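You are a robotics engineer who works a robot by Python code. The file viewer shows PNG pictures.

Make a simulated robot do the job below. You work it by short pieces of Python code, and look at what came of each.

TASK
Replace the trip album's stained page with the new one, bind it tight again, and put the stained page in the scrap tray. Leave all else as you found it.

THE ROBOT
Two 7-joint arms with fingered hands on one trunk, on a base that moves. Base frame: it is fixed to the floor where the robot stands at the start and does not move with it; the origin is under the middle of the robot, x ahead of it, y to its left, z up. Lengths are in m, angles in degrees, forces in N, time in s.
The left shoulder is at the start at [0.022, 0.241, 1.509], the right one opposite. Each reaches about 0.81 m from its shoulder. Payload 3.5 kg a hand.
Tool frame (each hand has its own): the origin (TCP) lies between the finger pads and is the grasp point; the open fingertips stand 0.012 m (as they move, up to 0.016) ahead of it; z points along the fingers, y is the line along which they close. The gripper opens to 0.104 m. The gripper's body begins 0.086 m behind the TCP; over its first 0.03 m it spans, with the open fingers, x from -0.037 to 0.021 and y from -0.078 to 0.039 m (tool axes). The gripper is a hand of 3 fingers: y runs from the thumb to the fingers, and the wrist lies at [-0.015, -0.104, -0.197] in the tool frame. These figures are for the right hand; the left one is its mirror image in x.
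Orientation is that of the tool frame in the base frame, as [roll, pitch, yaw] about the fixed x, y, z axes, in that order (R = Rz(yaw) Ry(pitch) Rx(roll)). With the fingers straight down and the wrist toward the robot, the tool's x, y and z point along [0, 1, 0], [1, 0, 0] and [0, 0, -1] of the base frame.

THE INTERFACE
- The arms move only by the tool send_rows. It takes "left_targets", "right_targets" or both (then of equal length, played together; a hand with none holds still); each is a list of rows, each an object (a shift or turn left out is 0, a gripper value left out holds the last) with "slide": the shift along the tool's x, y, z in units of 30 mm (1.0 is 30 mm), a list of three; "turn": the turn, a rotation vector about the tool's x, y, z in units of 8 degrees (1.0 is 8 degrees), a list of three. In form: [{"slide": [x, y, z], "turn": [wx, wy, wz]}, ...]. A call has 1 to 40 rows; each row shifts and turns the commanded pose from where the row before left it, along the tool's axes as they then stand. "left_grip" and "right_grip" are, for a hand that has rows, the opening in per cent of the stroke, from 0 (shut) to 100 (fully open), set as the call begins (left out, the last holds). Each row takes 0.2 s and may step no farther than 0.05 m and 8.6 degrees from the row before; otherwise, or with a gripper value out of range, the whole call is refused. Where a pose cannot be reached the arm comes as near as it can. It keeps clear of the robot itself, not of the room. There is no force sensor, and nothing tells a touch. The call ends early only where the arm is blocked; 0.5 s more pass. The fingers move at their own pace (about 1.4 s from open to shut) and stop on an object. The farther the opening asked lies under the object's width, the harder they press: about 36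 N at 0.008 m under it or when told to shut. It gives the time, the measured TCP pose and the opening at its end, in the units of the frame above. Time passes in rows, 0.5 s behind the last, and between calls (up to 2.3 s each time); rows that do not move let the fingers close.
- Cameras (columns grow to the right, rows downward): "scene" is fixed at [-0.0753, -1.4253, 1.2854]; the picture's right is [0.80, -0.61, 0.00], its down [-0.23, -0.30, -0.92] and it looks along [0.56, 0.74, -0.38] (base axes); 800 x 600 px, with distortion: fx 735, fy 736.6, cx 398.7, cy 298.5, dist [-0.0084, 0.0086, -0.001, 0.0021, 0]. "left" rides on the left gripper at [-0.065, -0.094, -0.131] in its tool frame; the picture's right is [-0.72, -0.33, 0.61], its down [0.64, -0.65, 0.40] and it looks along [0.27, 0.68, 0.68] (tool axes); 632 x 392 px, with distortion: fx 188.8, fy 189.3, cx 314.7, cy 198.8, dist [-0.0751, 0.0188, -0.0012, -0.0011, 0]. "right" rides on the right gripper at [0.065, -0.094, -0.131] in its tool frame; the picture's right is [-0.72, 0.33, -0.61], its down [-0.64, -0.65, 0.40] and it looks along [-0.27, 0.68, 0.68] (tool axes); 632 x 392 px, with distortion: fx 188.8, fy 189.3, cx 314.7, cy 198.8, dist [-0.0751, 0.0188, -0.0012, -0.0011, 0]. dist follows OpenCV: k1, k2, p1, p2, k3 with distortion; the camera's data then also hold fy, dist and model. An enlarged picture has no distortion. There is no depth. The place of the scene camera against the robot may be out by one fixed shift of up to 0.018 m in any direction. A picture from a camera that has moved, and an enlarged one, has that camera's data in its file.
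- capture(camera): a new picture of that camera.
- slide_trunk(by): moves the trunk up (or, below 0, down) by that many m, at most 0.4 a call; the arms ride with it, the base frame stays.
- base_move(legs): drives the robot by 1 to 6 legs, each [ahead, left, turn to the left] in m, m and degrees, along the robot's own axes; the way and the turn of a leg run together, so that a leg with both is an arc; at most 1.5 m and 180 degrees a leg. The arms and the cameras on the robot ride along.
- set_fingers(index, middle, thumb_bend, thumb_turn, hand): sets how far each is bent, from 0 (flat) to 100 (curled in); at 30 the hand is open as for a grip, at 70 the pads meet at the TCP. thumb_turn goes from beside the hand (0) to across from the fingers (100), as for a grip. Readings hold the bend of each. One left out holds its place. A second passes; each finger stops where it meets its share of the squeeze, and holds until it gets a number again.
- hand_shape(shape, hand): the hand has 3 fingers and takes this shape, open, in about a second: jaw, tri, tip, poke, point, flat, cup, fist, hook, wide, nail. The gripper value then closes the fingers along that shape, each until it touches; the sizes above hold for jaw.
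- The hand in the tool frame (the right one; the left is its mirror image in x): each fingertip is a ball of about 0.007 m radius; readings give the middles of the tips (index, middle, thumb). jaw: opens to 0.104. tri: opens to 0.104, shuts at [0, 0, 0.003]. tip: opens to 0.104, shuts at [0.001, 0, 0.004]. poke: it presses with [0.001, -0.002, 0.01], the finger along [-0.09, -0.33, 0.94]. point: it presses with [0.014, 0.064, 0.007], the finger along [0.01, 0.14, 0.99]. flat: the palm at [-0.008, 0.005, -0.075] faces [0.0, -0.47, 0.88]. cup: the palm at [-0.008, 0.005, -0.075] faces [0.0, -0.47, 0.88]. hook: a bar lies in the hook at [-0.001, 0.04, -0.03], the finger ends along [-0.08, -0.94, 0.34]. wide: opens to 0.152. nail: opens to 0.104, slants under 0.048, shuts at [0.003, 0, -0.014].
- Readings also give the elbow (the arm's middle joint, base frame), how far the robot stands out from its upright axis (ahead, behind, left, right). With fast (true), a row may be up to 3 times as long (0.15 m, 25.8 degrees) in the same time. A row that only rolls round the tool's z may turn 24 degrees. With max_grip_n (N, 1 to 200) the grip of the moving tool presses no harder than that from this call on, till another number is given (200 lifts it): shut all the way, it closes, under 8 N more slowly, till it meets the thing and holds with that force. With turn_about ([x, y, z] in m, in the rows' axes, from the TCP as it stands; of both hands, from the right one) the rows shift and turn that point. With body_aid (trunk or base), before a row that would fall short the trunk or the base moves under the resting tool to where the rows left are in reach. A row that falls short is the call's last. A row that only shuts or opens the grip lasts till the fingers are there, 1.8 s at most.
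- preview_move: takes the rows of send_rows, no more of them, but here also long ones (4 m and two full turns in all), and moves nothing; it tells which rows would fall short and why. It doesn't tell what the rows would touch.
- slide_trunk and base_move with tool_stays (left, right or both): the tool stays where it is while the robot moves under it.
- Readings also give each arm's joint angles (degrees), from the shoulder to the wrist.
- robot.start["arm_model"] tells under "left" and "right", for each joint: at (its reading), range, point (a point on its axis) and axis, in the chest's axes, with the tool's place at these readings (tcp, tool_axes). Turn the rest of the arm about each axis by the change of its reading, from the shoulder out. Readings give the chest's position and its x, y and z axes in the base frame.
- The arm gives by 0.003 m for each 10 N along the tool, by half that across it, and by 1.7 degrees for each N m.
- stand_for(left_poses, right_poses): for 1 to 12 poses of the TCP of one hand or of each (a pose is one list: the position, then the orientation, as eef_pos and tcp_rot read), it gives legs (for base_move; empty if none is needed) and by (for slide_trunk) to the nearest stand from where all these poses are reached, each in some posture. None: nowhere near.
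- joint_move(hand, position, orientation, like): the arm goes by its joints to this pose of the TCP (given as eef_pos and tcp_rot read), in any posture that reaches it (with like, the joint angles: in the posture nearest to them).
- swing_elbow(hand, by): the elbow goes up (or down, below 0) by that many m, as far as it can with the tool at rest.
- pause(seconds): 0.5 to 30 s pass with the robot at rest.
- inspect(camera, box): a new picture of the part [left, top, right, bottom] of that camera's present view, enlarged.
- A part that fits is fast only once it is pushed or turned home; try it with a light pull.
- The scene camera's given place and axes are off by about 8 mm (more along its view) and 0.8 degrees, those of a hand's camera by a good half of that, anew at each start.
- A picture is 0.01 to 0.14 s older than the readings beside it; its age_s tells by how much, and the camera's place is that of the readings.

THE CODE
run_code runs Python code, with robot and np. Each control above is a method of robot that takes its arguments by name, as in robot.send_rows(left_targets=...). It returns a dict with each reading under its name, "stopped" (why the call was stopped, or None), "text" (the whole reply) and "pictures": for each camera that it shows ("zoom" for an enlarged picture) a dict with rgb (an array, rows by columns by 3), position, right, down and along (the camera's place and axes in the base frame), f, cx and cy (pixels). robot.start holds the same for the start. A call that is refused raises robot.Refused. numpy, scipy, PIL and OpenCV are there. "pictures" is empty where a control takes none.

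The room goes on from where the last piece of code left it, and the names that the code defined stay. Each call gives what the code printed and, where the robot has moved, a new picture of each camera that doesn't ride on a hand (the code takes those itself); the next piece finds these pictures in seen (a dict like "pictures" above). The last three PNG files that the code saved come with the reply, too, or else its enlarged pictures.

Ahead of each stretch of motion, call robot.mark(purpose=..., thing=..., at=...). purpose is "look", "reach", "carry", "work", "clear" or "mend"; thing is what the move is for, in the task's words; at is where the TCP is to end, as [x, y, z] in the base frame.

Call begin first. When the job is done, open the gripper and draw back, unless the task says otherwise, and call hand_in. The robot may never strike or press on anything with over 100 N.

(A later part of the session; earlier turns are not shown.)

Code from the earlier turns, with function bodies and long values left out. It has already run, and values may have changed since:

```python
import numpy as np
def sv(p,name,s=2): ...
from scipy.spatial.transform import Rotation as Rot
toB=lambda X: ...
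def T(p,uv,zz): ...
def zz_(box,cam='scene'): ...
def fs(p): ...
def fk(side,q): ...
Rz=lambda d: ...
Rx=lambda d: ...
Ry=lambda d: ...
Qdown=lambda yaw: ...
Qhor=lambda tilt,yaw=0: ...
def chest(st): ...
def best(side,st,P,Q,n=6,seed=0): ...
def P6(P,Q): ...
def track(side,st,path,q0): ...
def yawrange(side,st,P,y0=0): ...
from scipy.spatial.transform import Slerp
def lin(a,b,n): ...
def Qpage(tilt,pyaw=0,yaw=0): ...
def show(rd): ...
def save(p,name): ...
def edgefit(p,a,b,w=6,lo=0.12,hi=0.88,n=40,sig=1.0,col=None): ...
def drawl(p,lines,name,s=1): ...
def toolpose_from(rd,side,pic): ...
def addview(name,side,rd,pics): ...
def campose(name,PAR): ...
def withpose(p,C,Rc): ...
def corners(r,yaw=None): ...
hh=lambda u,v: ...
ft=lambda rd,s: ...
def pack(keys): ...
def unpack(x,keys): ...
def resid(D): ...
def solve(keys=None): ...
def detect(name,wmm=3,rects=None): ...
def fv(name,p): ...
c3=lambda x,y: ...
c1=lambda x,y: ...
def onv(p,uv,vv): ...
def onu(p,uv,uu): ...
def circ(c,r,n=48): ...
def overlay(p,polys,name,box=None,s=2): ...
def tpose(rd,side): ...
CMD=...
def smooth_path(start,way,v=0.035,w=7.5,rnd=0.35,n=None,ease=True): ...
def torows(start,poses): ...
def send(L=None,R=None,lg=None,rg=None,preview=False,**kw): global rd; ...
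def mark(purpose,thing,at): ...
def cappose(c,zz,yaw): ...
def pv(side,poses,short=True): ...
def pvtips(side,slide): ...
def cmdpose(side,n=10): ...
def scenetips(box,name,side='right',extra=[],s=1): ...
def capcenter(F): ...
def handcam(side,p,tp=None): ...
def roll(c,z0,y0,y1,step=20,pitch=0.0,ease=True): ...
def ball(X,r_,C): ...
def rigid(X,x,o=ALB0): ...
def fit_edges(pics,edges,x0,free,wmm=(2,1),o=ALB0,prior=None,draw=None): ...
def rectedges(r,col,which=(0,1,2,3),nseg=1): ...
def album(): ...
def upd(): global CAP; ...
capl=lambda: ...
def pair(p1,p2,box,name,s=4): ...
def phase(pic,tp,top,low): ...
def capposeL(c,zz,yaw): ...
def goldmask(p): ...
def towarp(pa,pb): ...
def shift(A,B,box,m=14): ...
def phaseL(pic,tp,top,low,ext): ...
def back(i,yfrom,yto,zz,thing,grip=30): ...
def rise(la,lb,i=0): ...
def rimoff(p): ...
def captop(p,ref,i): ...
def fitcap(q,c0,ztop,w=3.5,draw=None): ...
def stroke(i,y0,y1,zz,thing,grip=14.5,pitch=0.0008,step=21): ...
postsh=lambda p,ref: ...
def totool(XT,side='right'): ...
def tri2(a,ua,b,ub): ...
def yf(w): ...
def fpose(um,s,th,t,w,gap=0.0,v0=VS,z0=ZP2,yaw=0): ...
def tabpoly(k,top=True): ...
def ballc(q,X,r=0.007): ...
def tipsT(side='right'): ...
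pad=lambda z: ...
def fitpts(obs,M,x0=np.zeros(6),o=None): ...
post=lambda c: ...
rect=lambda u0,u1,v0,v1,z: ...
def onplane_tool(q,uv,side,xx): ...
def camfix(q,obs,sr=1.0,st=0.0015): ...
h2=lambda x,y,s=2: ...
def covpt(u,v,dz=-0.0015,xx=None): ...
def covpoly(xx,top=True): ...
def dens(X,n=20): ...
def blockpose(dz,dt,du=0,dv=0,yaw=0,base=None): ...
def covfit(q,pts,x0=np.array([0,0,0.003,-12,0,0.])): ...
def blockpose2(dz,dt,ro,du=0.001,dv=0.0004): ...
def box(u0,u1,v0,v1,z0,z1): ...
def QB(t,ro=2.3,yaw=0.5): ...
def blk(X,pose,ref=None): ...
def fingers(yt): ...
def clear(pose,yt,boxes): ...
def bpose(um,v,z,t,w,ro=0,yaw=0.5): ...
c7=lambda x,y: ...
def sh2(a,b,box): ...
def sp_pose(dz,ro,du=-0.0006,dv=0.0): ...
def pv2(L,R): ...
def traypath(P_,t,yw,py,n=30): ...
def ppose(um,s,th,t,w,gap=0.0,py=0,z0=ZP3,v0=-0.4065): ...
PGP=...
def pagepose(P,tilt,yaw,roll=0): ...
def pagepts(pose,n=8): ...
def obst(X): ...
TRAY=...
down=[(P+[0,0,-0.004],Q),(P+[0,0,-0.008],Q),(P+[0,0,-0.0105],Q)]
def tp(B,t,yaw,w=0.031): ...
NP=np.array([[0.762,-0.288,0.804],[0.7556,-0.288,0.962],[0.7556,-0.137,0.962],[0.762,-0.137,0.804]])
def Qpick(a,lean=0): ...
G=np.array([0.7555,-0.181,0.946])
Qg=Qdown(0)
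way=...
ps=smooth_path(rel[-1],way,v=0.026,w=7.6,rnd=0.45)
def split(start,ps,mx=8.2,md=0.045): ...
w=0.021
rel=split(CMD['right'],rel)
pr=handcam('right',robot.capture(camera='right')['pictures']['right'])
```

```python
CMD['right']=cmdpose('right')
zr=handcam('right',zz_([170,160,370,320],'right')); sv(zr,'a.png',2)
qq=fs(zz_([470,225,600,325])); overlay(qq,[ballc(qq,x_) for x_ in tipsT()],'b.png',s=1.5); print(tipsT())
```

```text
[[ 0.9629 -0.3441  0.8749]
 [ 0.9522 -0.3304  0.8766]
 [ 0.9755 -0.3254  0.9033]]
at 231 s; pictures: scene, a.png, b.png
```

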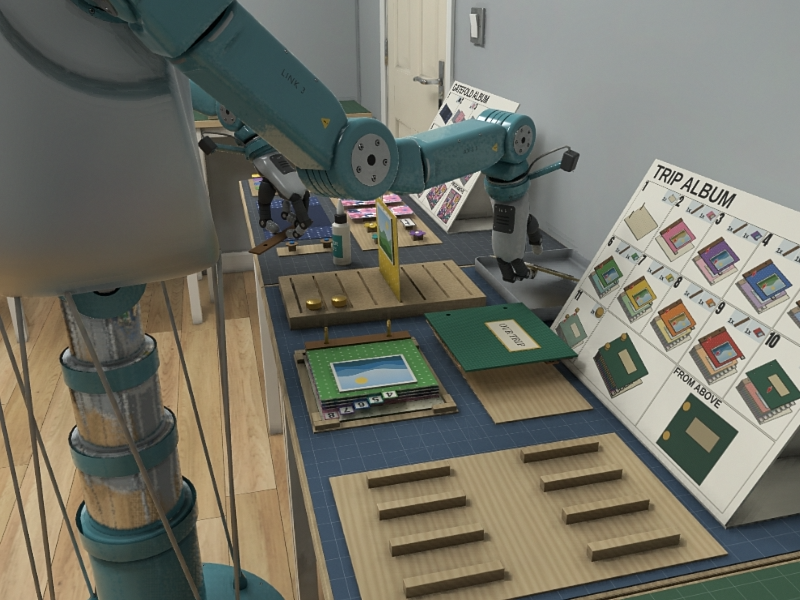

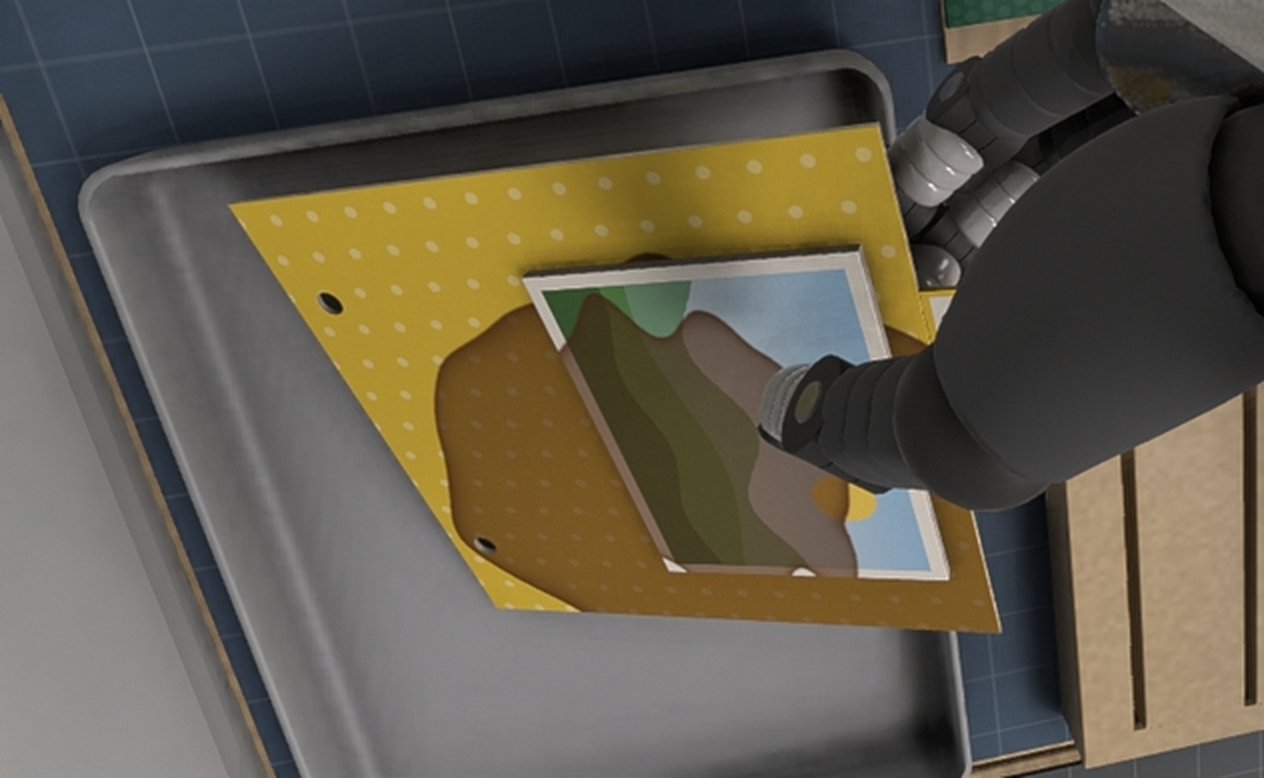

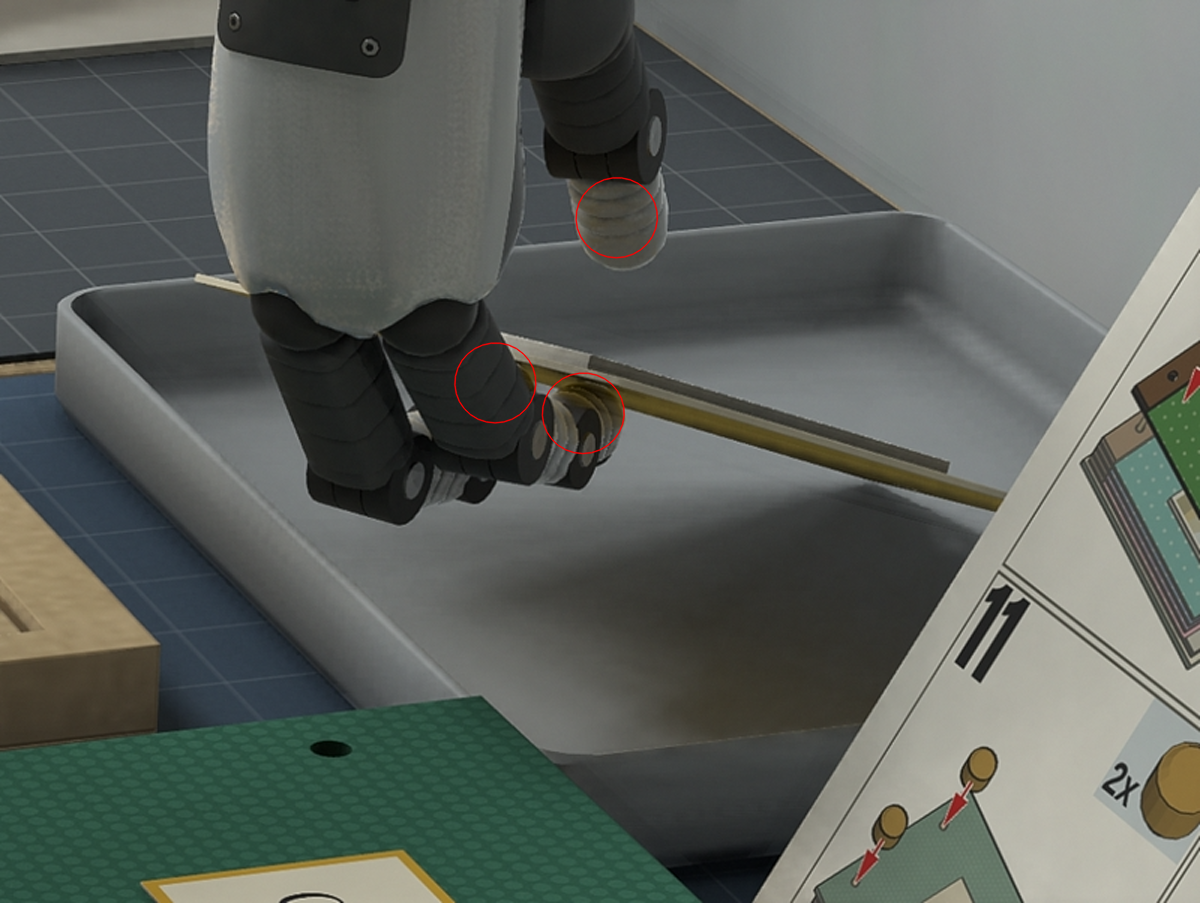

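```python
ob=[(zr,h2(*uv),k) for k,uv in dict(sf=(229,205),ff=(877,123),fn=(999,632),sn=(496,608),hf=(330,303),hn=(485,545)).items()]+[(qq,h2(197,275,1.5),'fn')]
R0=Rz(-97)@Rx(-30); x0=np.r_[0.41,0.13,-0.02,np.degrees(Rot.from_matrix(R0).as_rotvec())]
xq,r=fitpts(ob,PGP,x0); print(r)
for k in PGP: print(k,rigid(np.array([PGP[k]]),xq)[0].round(4))
print(Rot.from_rotvec(np.radians(xq[3:])).as_euler('xyz',degrees=True))
print('rim',[T(zr,h2(*uv),0.822).round(4) for uv in [(85,200),(290,770),(110,168),(840,68),(890,130),(965,760)]])
print('floor',[T(zr,h2(*uv),0.803).round(4) for uv in [(175,230),(380,760)]])
```

```text
[ 0.1 -0.  -0.   0.5 -1.4 -2.7 -0.5  0.   0.6  0.2 -0.2  0.1 -0.6 -1.3]
sn [ 1.0833 -0.22    0.8079]
sf [ 1.1017 -0.366   0.837 ]
fn [ 0.936  -0.2276  0.8631]
ff [ 0.9544 -0.3735  0.8922]
ta [ 0.9326 -0.3203  0.887 ]
tb [ 0.9349 -0.338   0.8906]
hn [ 1.0766 -0.2497  0.8176]
hf [ 1.0877 -0.3373  0.8351]
[-20.9433 -11.1934 -82.8029]
rim [array([ 1.1427, -0.3697,  0.822 ]), array([ 1.1482, -0.1882,  0.822 ]), array([ 1.1345, -0.3765,  0.822 ]), array([ 0.9537, -0.3745,  0.822 ]), array([ 0.9425, -0.356 ,  0.822 ]), array([ 0.9431, -0.1357,  0.822 ])]
floor [array([ 1.1379, -0.3546,  0.803 ]), array([ 1.135 , -0.1664,  0.803 ])]
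at 231 s; pictures: none, as the robot has not moved
```

```python
pg=toB(rigid(np.array([PGP[k] for k in ('sn','sf','ff','fn','sn')]),xq))
overlay(qq,[pg,dens(rect(0.942,1.145,-0.375,-0.125,0.822))],'a.png',s=1.5)
ql=handcam('left',zz_([185,95,265,175],'left')); overlay(ql,[dens(pg)],'b.png',s=2)
```

```text
at 231 s; pictures: a.png, b.png
```

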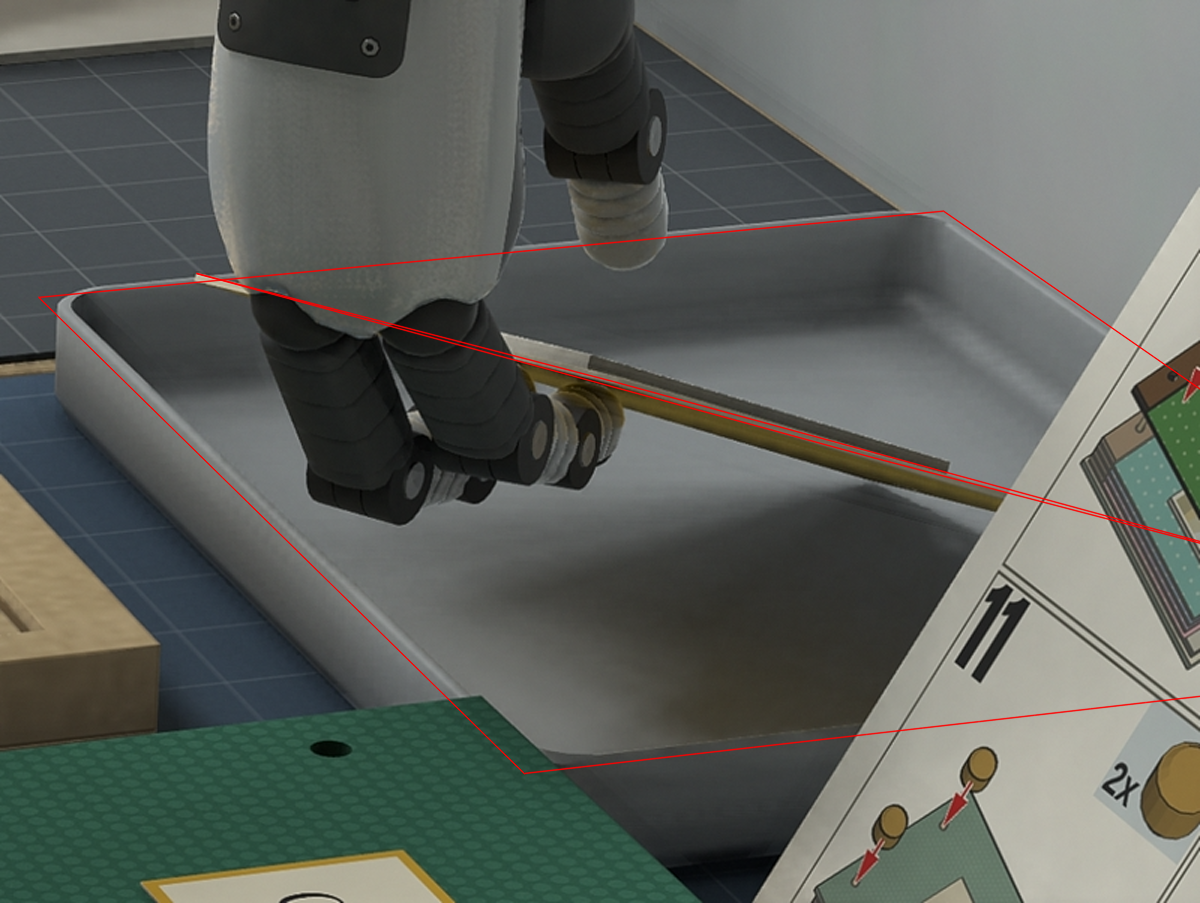

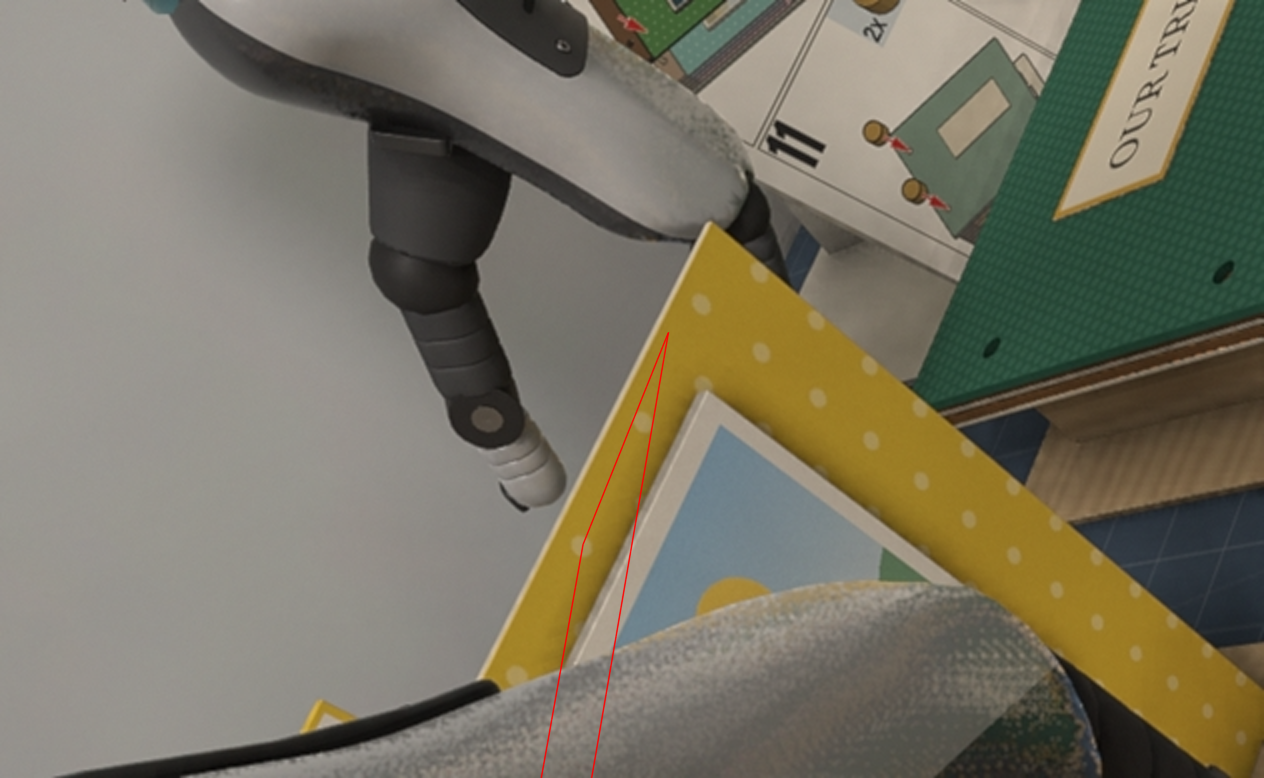

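```python
TR2={'wall':(0.940,0.944,-0.374,-0.125,0.8,0.822),'rack':(0.58,0.903,-0.305,-0.122,0.8,0.822),'blk':(0.77,0.932,-0.57,-0.384,0.826,0.843),'table':(0.55,1.2,-1.2,0.5,0.7,0.8),'rest':(0.792,0.922,-0.6335,-0.368,0.8,0.803)}
w=0.021
for t,hd in [(47,-42),(47,-48),(44,-45)]:
    A_=[tp((0.947,-0.327,0.871),40.5,-50,w),tp((0.937,-0.322,0.860),42.5,-48,w),tp((0.927,-0.319,0.847),t-2,hd-2,w),tp((0.920,-0.318,0.834),t-1,hd,w),tp((0.9175,-0.318,0.822),t,hd,w),tp((0.917,-0.318,0.8145),t,hd,w),tp((0.916,-0.318,0.8125),t,hd,w)]
    C_=[tp((0.909,-0.318,0.8125),t,hd,w),tp((0.897,-0.318,0.813),t,hd,w),tp((0.886,-0.318,0.816),t,hd,w),tp((0.883,-0.318,0.825),t,hd,w),tp((0.885,-0.318,0.830),t,hd,w)]
    E_=[tp((0.90,-0.318,0.830),t,hd,w),tp((0.92,-0.316,0.830),t,hd,w),tp((0.94,-0.313,0.830),t,hd,w),tp((0.95,-0.311,0.830),t,hd,w)]
    print(t,hd,pv('right',A_+C_+E_))
    print([{k:float(v) for k,v in clear(p_,0.0175,TR2).items() if v<6} for p_ in A_+C_+E_])
```

```text
47 -42 right hand would fall short: row 16 (row 16: the arm is stretched; short by 0.01 m and 0.0 degrees; the last pose is in reach with the trunk moved by -0.1 m; with body_aid the robot looks for a place from which the rows are in reach)
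[{}, {}, {}, {}, {'wall': 3.3}, {'wall': 3.8, 'blk': 2.5, 'table': 5.7}, {'wall': 4.8, 'blk': 1.5, 'table': 3.7}, {'blk': 1.5, 'table': 3.7}, {'blk': 1.8, 'table': 4.2}, {'blk': 3.2}, {}, {}, {}, {'wall': 4.6}, {'wall': 1.5}, {'wall': -0.5}]
47 -48 right hand would fall short: row 16 (row 16: the arm is stretched; short by 0.01 m and 0.0 degrees; the last pose is in reach with the trunk moved by -0.1 m; with body_aid the robot looks for a place from which the rows are in reach)
[{}, {}, {}, {}, {'wall': 4.6}, {'wall': 5.1, 'blk': 4.6, 'table': 5.7}, {'blk': 3.3, 'table': 3.7}, {'blk': 3.3, 'table': 3.7}, {'blk': 3.6, 'table': 4.2}, {'blk': 5.2}, {}, {}, {}, {'wall': 5.5}, {'wall': 1.5}, {'wall': -0.3}]
44 -45 every row is in reach
[{}, {}, {}, {}, {'wall': 4.0, 'blk': 5.1}, {'wall': 4.5, 'blk': 0.6, 'table': 4.8}, {'wall': 5.5, 'blk': -0.6, 'table': 2.8}, {'blk': -0.6, 'table': 2.8}, {'blk': -0.3, 'table': 3.3}, {'blk': 1.6}, {}, {}, {}, {'wall': 5.0}, {'wall': 1.4}, {'wall': -1.2}]
at 231 s; pictures: scene
```

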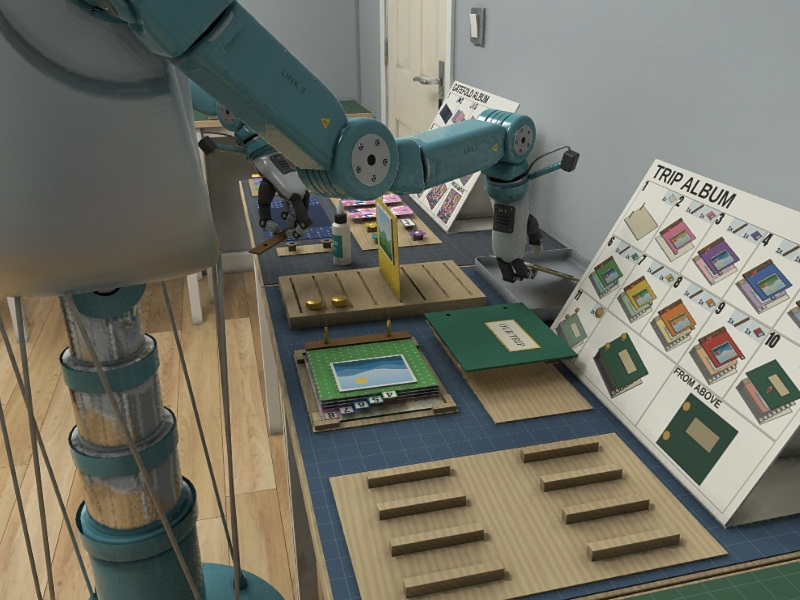

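```python
def rimplan(t,hd,v=-0.317,ro=0):
    def tq(B,t_,h_,r_=ro):
        Q=Qhor(t_,h_)@Rz(r_); return np.array(B)-Q@np.array([-0.011,yf(w),0.004]),Q
    f=lambda a:(39+(t-39)*a,-51+(hd+51)*a,ro*a)
    A_=[tq((0.947,-0.327,0.871),*f(.15)),tq((0.937,-0.322,0.860),*f(.4)),tq((0.927,v-.001,0.847),*f(.65)),tq((0.921,v,0.834),*f(.87)),tq((0.9185,v,0.822),*f(1)),tq((0.918,v,0.8145),*f(1)),tq((0.917,v,0.812),*f(1))]
    C_=[tq((0.909,v,0.812),*f(1)),tq((0.897,v,0.8125),*f(1)),tq((0.886,v,0.816),*f(1)),tq((0.883,v,0.825),*f(1)),tq((0.885,v,0.830),*f(1))]
    return A_,C_
for t,hd,ro in [(52,-52,0),(55,-55,0),(52,-60,0),(56,-50,0),(52,-55,-8)]:
    A_,C_=rimplan(t,hd,ro=ro)
    cl=[clear(p_,0.0175,TR2) for p_ in A_+C_]
    print(t,hd,ro,pv('right',A_+C_),{k:float(min(c.get(k,12) for c in cl)) for k in TR2})
```

```text
52 -52 0 right hand would fall short: row 6 (row 6: joint 7 at its end (1 is at the shoulder); short by 0.008 m and 0.0 degrees; another posture of the arm reaches the last pose; with body_aid the robot looks for a place from which the rows are in reach) {'wall': 4.5, 'rack': 5.3, 'blk': 9.8, 'table': 4.8, 'rest': 12.0}
55 -55 0 right hand would fall short: row 5, 6 (row 5: joint 7 at its end (1 is at the shoulder); short by 0.014 m and 2.0 degrees; another posture of the arm reaches the last pose; with body_aid the robot looks for a place from which the rows are in reach) {'wall': 5.2, 'rack': 5.3, 'blk': 12.0, 'table': 5.7, 'rest': 12.0}
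52 -60 0 right hand would fall short: row 5, 6, 10 (row 5: joint 7 at its end (1 is at the shoulder); short by 0.003 m and 1.0 degrees; another posture of the arm reaches the last pose; with body_aid the robot looks for a place from which the rows are in reach) {'wall': 6.5, 'rack': 5.3, 'blk': 12.0, 'table': 4.8, 'rest': 12.0}
56 -50 0 right hand would fall short: row 4, 5, 6 (row 4: joint 7 at its end (1 is at the shoulder); short by 0.004 m and 1.0 degrees; another posture of the arm reaches the last pose; with body_aid the robot looks for a place from which the rows are in reach) {'wall': 4.0, 'rack': 5.3, 'blk': 12.0, 'table': 5.7, 'rest': 12.0}
52 -55 -8 right hand would fall short: row 6 (row 6: joint 7 at its end (1 is at the shoulder); short by 0.004 m and 0.0 degrees; another posture of the arm reaches the last pose; with body_aid the robot looks for a place from which the rows are in reach) {'wall': 4.0, 'rack': 5.3, 'blk': 11.8, 'table': 4.8, 'rest': 12.0}
at 231 s; pictures: scene
```

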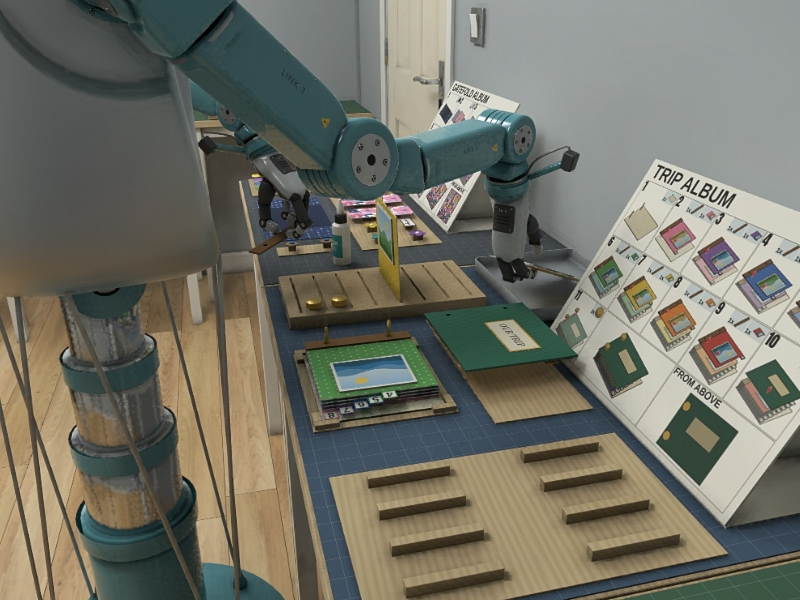

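```python
def tq(B,t_,h_,r_):
    Q=Qhor(t_,h_)@Rz(r_); return np.array(B)-Q@np.array([-0.011,yf(w),0.004]),Q
for t,hd,ro in [(50,-52,-4),(49,-53,-5),(48,-54,-5)]:
    v=-0.3155; f=lambda a:(39+(t-39)*a,-51+(hd+51)*a,ro*a)
    A_=[tq((0.947,-0.327,0.871),*f(.15)),tq((0.936,-0.321,0.860),*f(.4)),tq((0.925,v-.001,0.847),*f(.6)),tq((0.919,v,0.834),*f(.8)),tq((0.917,v,0.822),*f(.93)),tq((0.915,v,0.8135),*f(1)),tq((0.914,v,0.8105),*f(1))]
    cl=[clear(p_,0.0175,TR2) for p_ in A_]; r_=pv('right',A_)
    print(t,hd,ro,r_,{k:float(min(c.get(k,12) for c in cl)) for k in TR2})
    if r_.startswith('every'): break
else: raise SystemExit
mark('mend','stained page, into the scrap tray',A_[-1][0])
send(R=A_)
zr=handcam('right',zz_([150,130,370,320],'right')); sv(zr,'a.png',2)
qq=fs(zz_([450,235,580,335])); overlay(qq,[ballc(qq,x_) for x_ in tipsT()],'b.png',s=1.5); print(tipsT())
```

```text
50 -52 -4 every row is in reach {'wall': 5.4, 'rack': 8.1, 'blk': 9.2, 'table': 2.7, 'rest': 12.0}
right t 232.5 at [ 0.93   -0.3157  0.8265] err mm [1.  0.4 1.2] deg [ 0.2 -0.2 -0. ] w 0.0218 q [52.8, -7.5, -17.6, 24.5, 6.7, -70.8, 172.8]
[[ 0.9247 -0.329   0.8106]
 [ 0.9137 -0.3155  0.8114]
 [ 0.9411 -0.3044  0.8355]]
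at 233 s; pictures: scene, a.png, b.png
```

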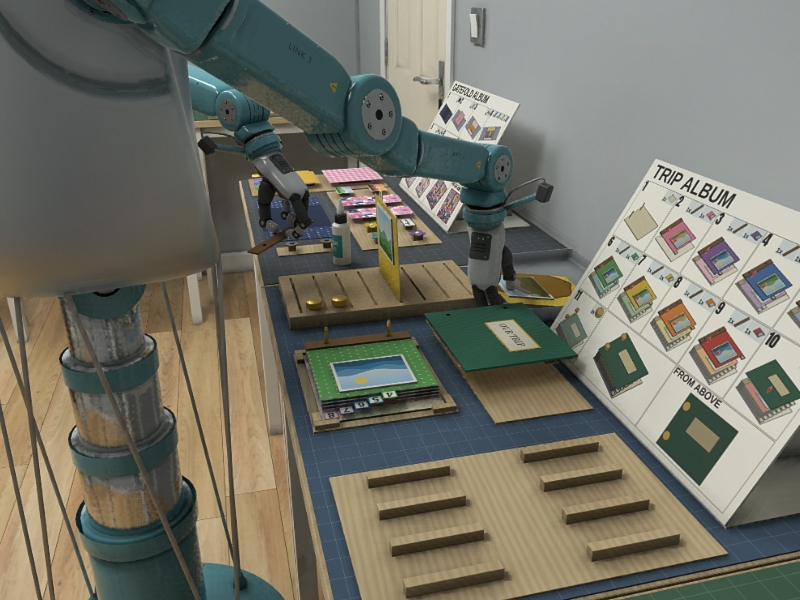

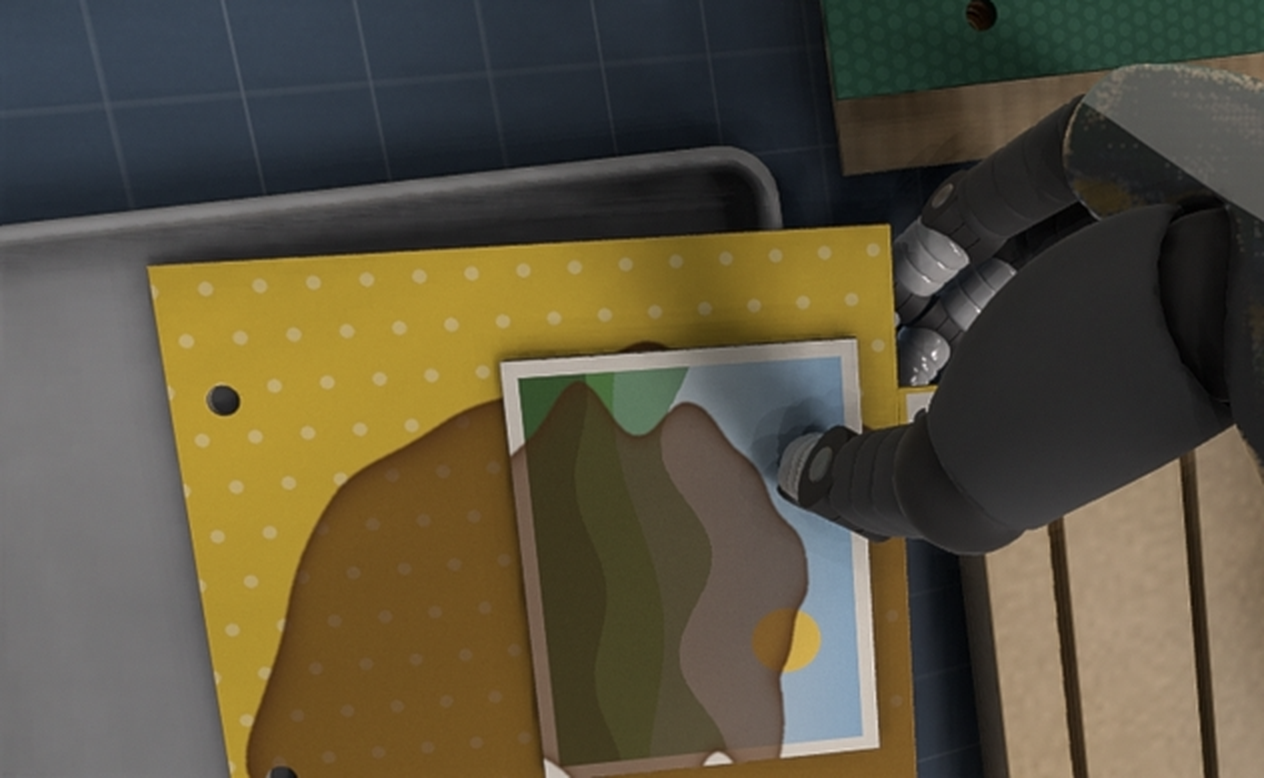

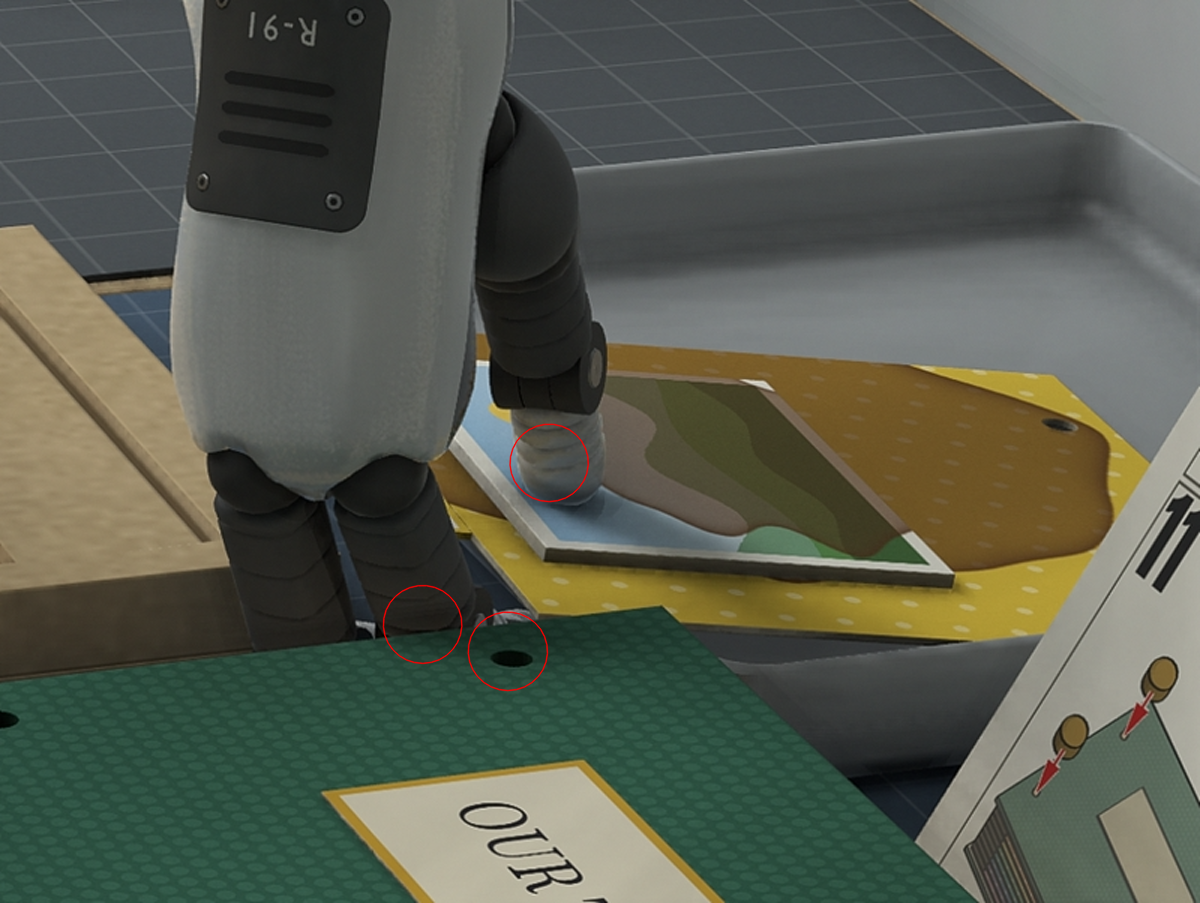

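```python
print('edge',[T(zr,h2(*uv),0.8262).round(4) for uv in [(889,226),(898,389),(915,770)]],'spine',T(zr,h2(148,267),0.805).round(4),'rim',T(zr,h2(775,215),0.822).round(4))
CMD['right']=cmdpose('right')
w=0.029; v=-0.316; a=(50,-52,-4)
C_=[tq((0.912,v,0.8115),*a),tq((0.904,v,0.8112),*a),tq((0.894,v,0.8122),*a),tq((0.887,v,0.818),*a),tq((0.885,v,0.825),*a)]
E_=[tq((0.892,v,0.8275),49.5,-52,-4),tq((0.906,v+.0005,0.8283),48.5,-52,-4),tq((0.922,v+.0015,0.829),47,-52,-4),tq((0.938,v+.003,0.829),45.5,-52,-4),tq((0.947,v+.004,0.8293),44.5,-52,-4)]
print(pv('right',C_+E_)); print([{k:float(x_) for k,x_ in clear(p_,0.0215,TR2).items() if x_<6} for p_ in C_+E_])
print('thumb',[ (p_[0]+p_[1]@np.array([0,-0.0225,0.003])).round(4) for p_ in C_[:3]])
```

```text
edge [array([ 0.9157, -0.3551,  0.8262]), array([ 0.9183, -0.3166,  0.8262]), array([ 0.9258, -0.2195,  0.8262])] spine [ 1.0737 -0.3668  0.805 ] rim [ 0.9411 -0.361   0.822 ]
every row is in reach
[{'table': 4.1}, {'rack': 4.1, 'table': 3.8}, {'rack': 4.1, 'table': 4.8}, {'rack': 4.1}, {'rack': 4.6}, {'rack': 5.5}, {'rack': 5.8}, {'wall': 3.7}, {'wall': 0.5}, {'wall': -0.8}]
thumb [array([ 0.9433, -0.3016,  0.841 ]), array([ 0.9353, -0.3016,  0.8407]), array([ 0.9253, -0.3016,  0.8417])]
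at 233 s; pictures: scene
```

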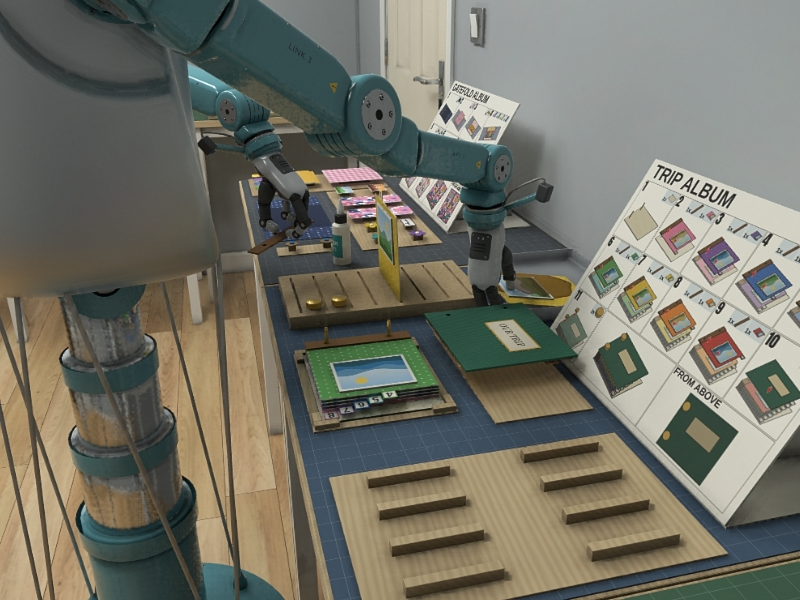

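```python
C_=[tq((0.912,v,0.8118),*a),tq((0.904,v,0.8112),*a),tq((0.894,v,0.8122),*a),tq((0.888,v,0.818),*a),tq((0.886,v+0.001,0.826),*a)]
E_=[tq((0.892,-0.3125,0.8287),49.5,-52,-4),tq((0.906,-0.310,0.8287),48.5,-52,-4),tq((0.922,-0.308,0.829),47,-52,-4),tq((0.938,-0.307,0.829),45.5,-52,-4),tq((0.947,-0.306,0.8295),44.5,-52,-4)]
print(pv('right',C_+E_)); print([{k:float(x_) for k,x_ in clear(p_,0.0215,TR2).items() if x_<6} for p_ in C_+E_])
mark('mend','stained page, into the scrap tray',E_[-1][0])
send(R=C_+E_,rg=28)
zr=handcam('right',zz_([130,130,370,330],'right')); sv(zr,'a.png',2)
qq=fs(zz_([450,235,580,335])); sv(qq,'b.png',1.5)
```

```text
every row is in reach
[{'table': 4.4}, {'rack': 4.1, 'table': 3.8}, {'rack': 4.1, 'table': 4.8}, {'rack': 4.1}, {'rack': 4.0}, {'rack': 3.3}, {'rack': 2.1}, {'wall': 3.7}, {'wall': 0.5}, {'wall': -0.6}]
right t 235.2 at [ 0.9619 -0.3054  0.8489] err mm [-0.9  0.3  0.8] deg [ 0.   0.1 -0.1] w 0.0311 q [62.5, -8.9, -18.3, 8.1, 10.7, -58.8, 170.5]
at 235 s; pictures: scene, a.png, b.png
```

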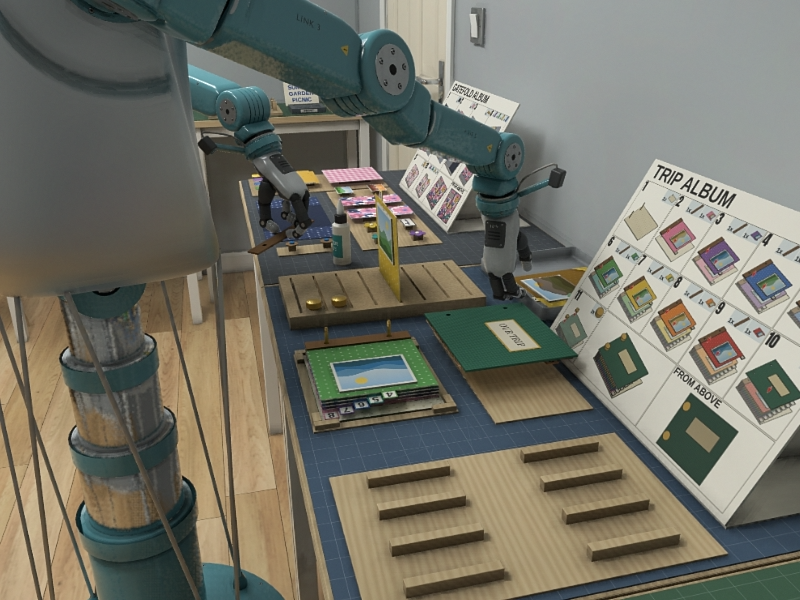

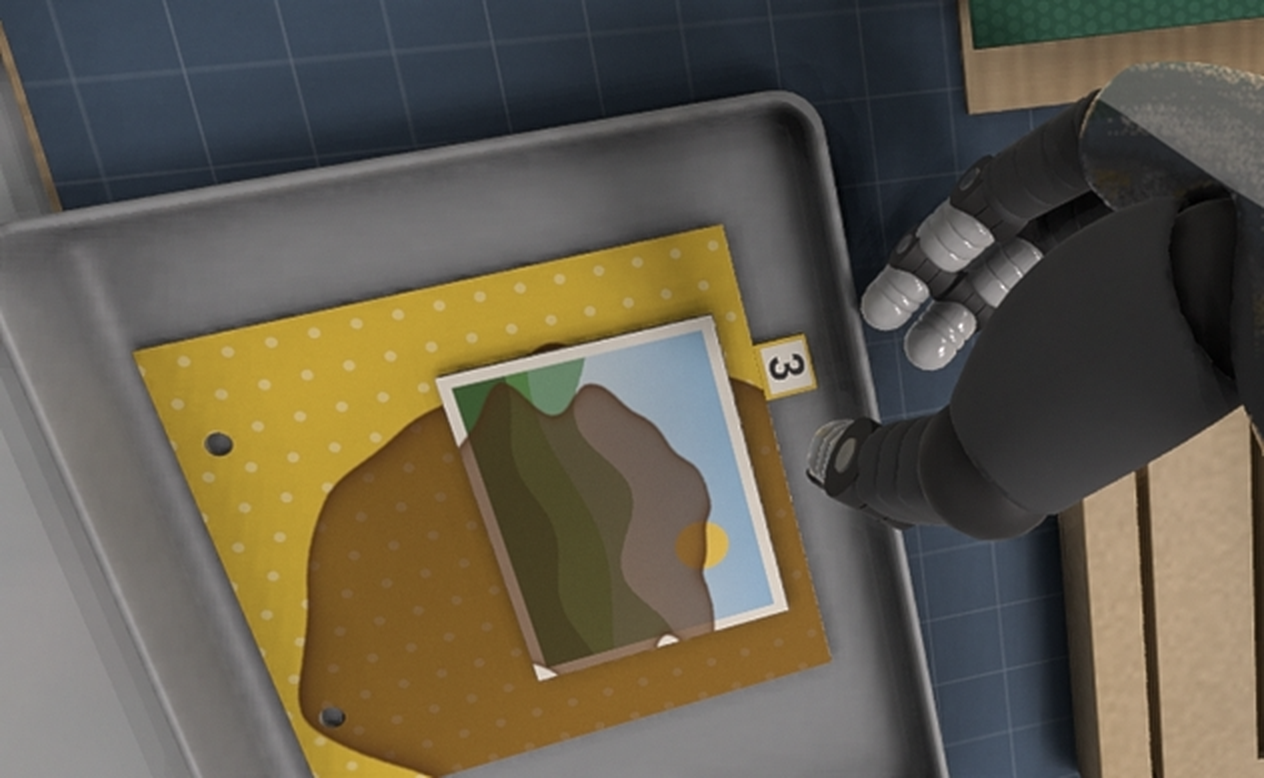

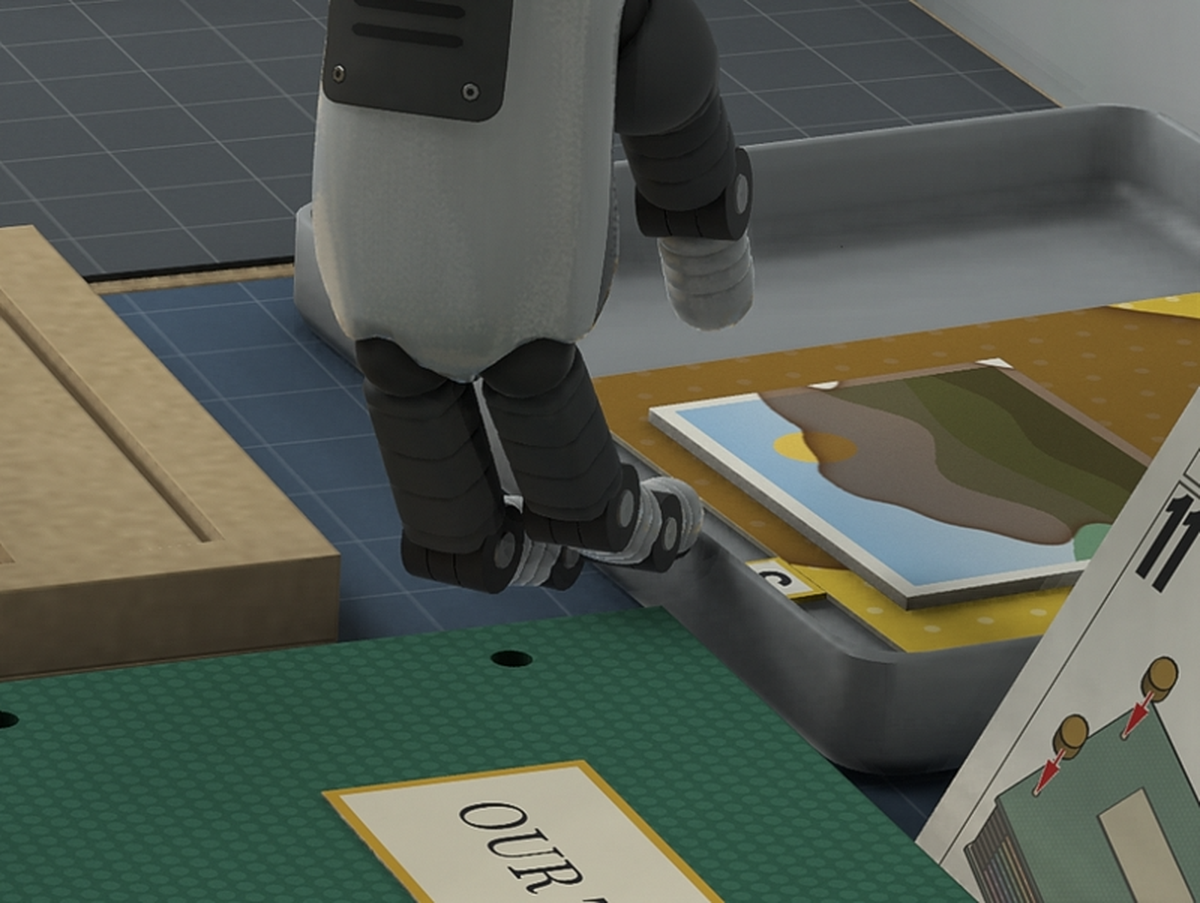

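```python
print('rim',[T(zr,h2(*uv),0.822).round(4) for uv in [(20,222),(770,93),(825,135),(940,765),(5,310),(190,770)]])
print('scene',[T(qq,h2(*uv,1.5),0.822).round(4) for uv in [(880,655),(300,210),(1135,108)]])
CMD['right']=cmdpose('right'); P,Q=CMD['right']
way=[(P+[-0.02,-0.005,0.03],Qhor(46,-48)),(np.array([0.895,-0.315,0.965]),Qhor(60,-25)),(np.array([0.825,-0.27,1.014]),Rx(6)@Qdown(-66)),(np.array([0.770,-0.198,1.016]),Qdown(-16)),(G+[0.0005,-0.001,0.048],Qg)]
ps=split(CMD['right'],smooth_path(CMD['right'],way,v=0.028,w=7.6,rnd=0.45))
NEW={'page':(0.751,0.763,-0.289,-0.136,0.8,0.962),'tab':(0.753,0.758,-0.195,-0.173,0.96,0.979)}
print(len(ps),pv('right',ps+[(G,Qg)])); print([clear(p_,0.0225,NEW) for p_ in ps])
```

```text
rim [array([ 1.1572, -0.3675,  0.822 ]), array([ 0.9806, -0.3792,  0.822 ]), array([ 0.9675, -0.3667,  0.822 ]), array([ 0.9564, -0.1638,  0.822 ]), array([ 1.1661, -0.3475,  0.822 ]), array([ 1.1602, -0.2176,  0.822 ])]
scene [array([ 0.9761, -0.3719,  0.822 ]), array([ 0.9574, -0.1312,  0.822 ]), array([ 1.151 , -0.1182,  0.822 ])]
23 every row is in reach
[{}, {}, {}, {}, {}, {}, {}, {}, {}, {}, {}, {}, {}, {}, {}, {}, {}, {}, {}, {}, {}, {}, {}]
at 235 s; pictures: scene
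```

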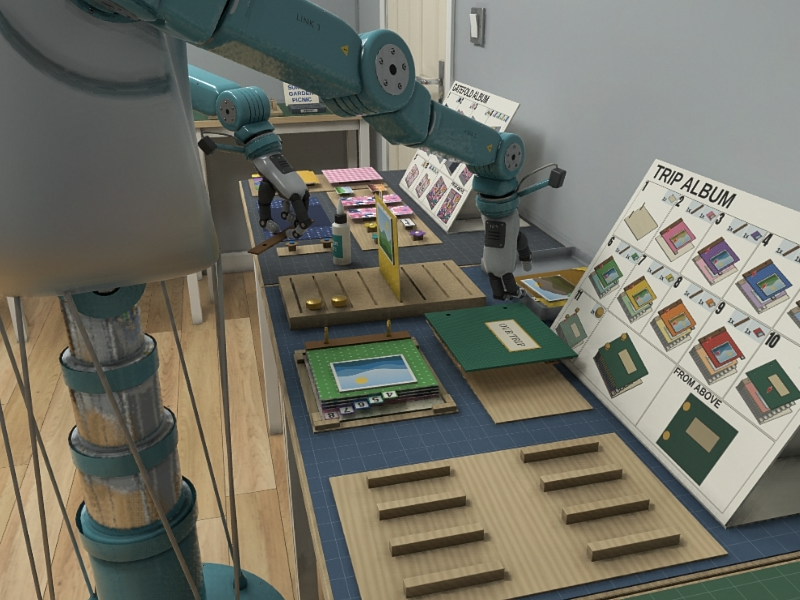

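```python
mark('reach','new page',G)
send(R=ps)
CMD['right']=cmdpose('right')
zr=handcam('right',zz_([220,130,420,330],'right')); overlay(zr,[dens(np.array([toB(x_) for x_ in NP]))]+[ballc(zr,x_) for x_ in tipsT()],'a.png',s=2)
qq=fs(zz_([330,140,450,250])); overlay(qq,[np.array([toB(x_) for x_ in NP])]+[ballc(qq,x_) for x_ in tipsT()],'b.png',s=1.5)
J3=handcam('left',zz_([280,160,420,270],'left')); sv(J3,'c.png',1.5)
```

```text
right t 240.2 at [ 0.7538 -0.183   0.9952] err mm [-2.2 -1.   1.2] deg [-0.2 -0.1 -0.1] w 0.0311 q [79.7, -0.8, -98.5, 86.4, 41.9, -93.6, 109.6]
at 240 s; pictures: scene, a.png, b.png, c.png
```

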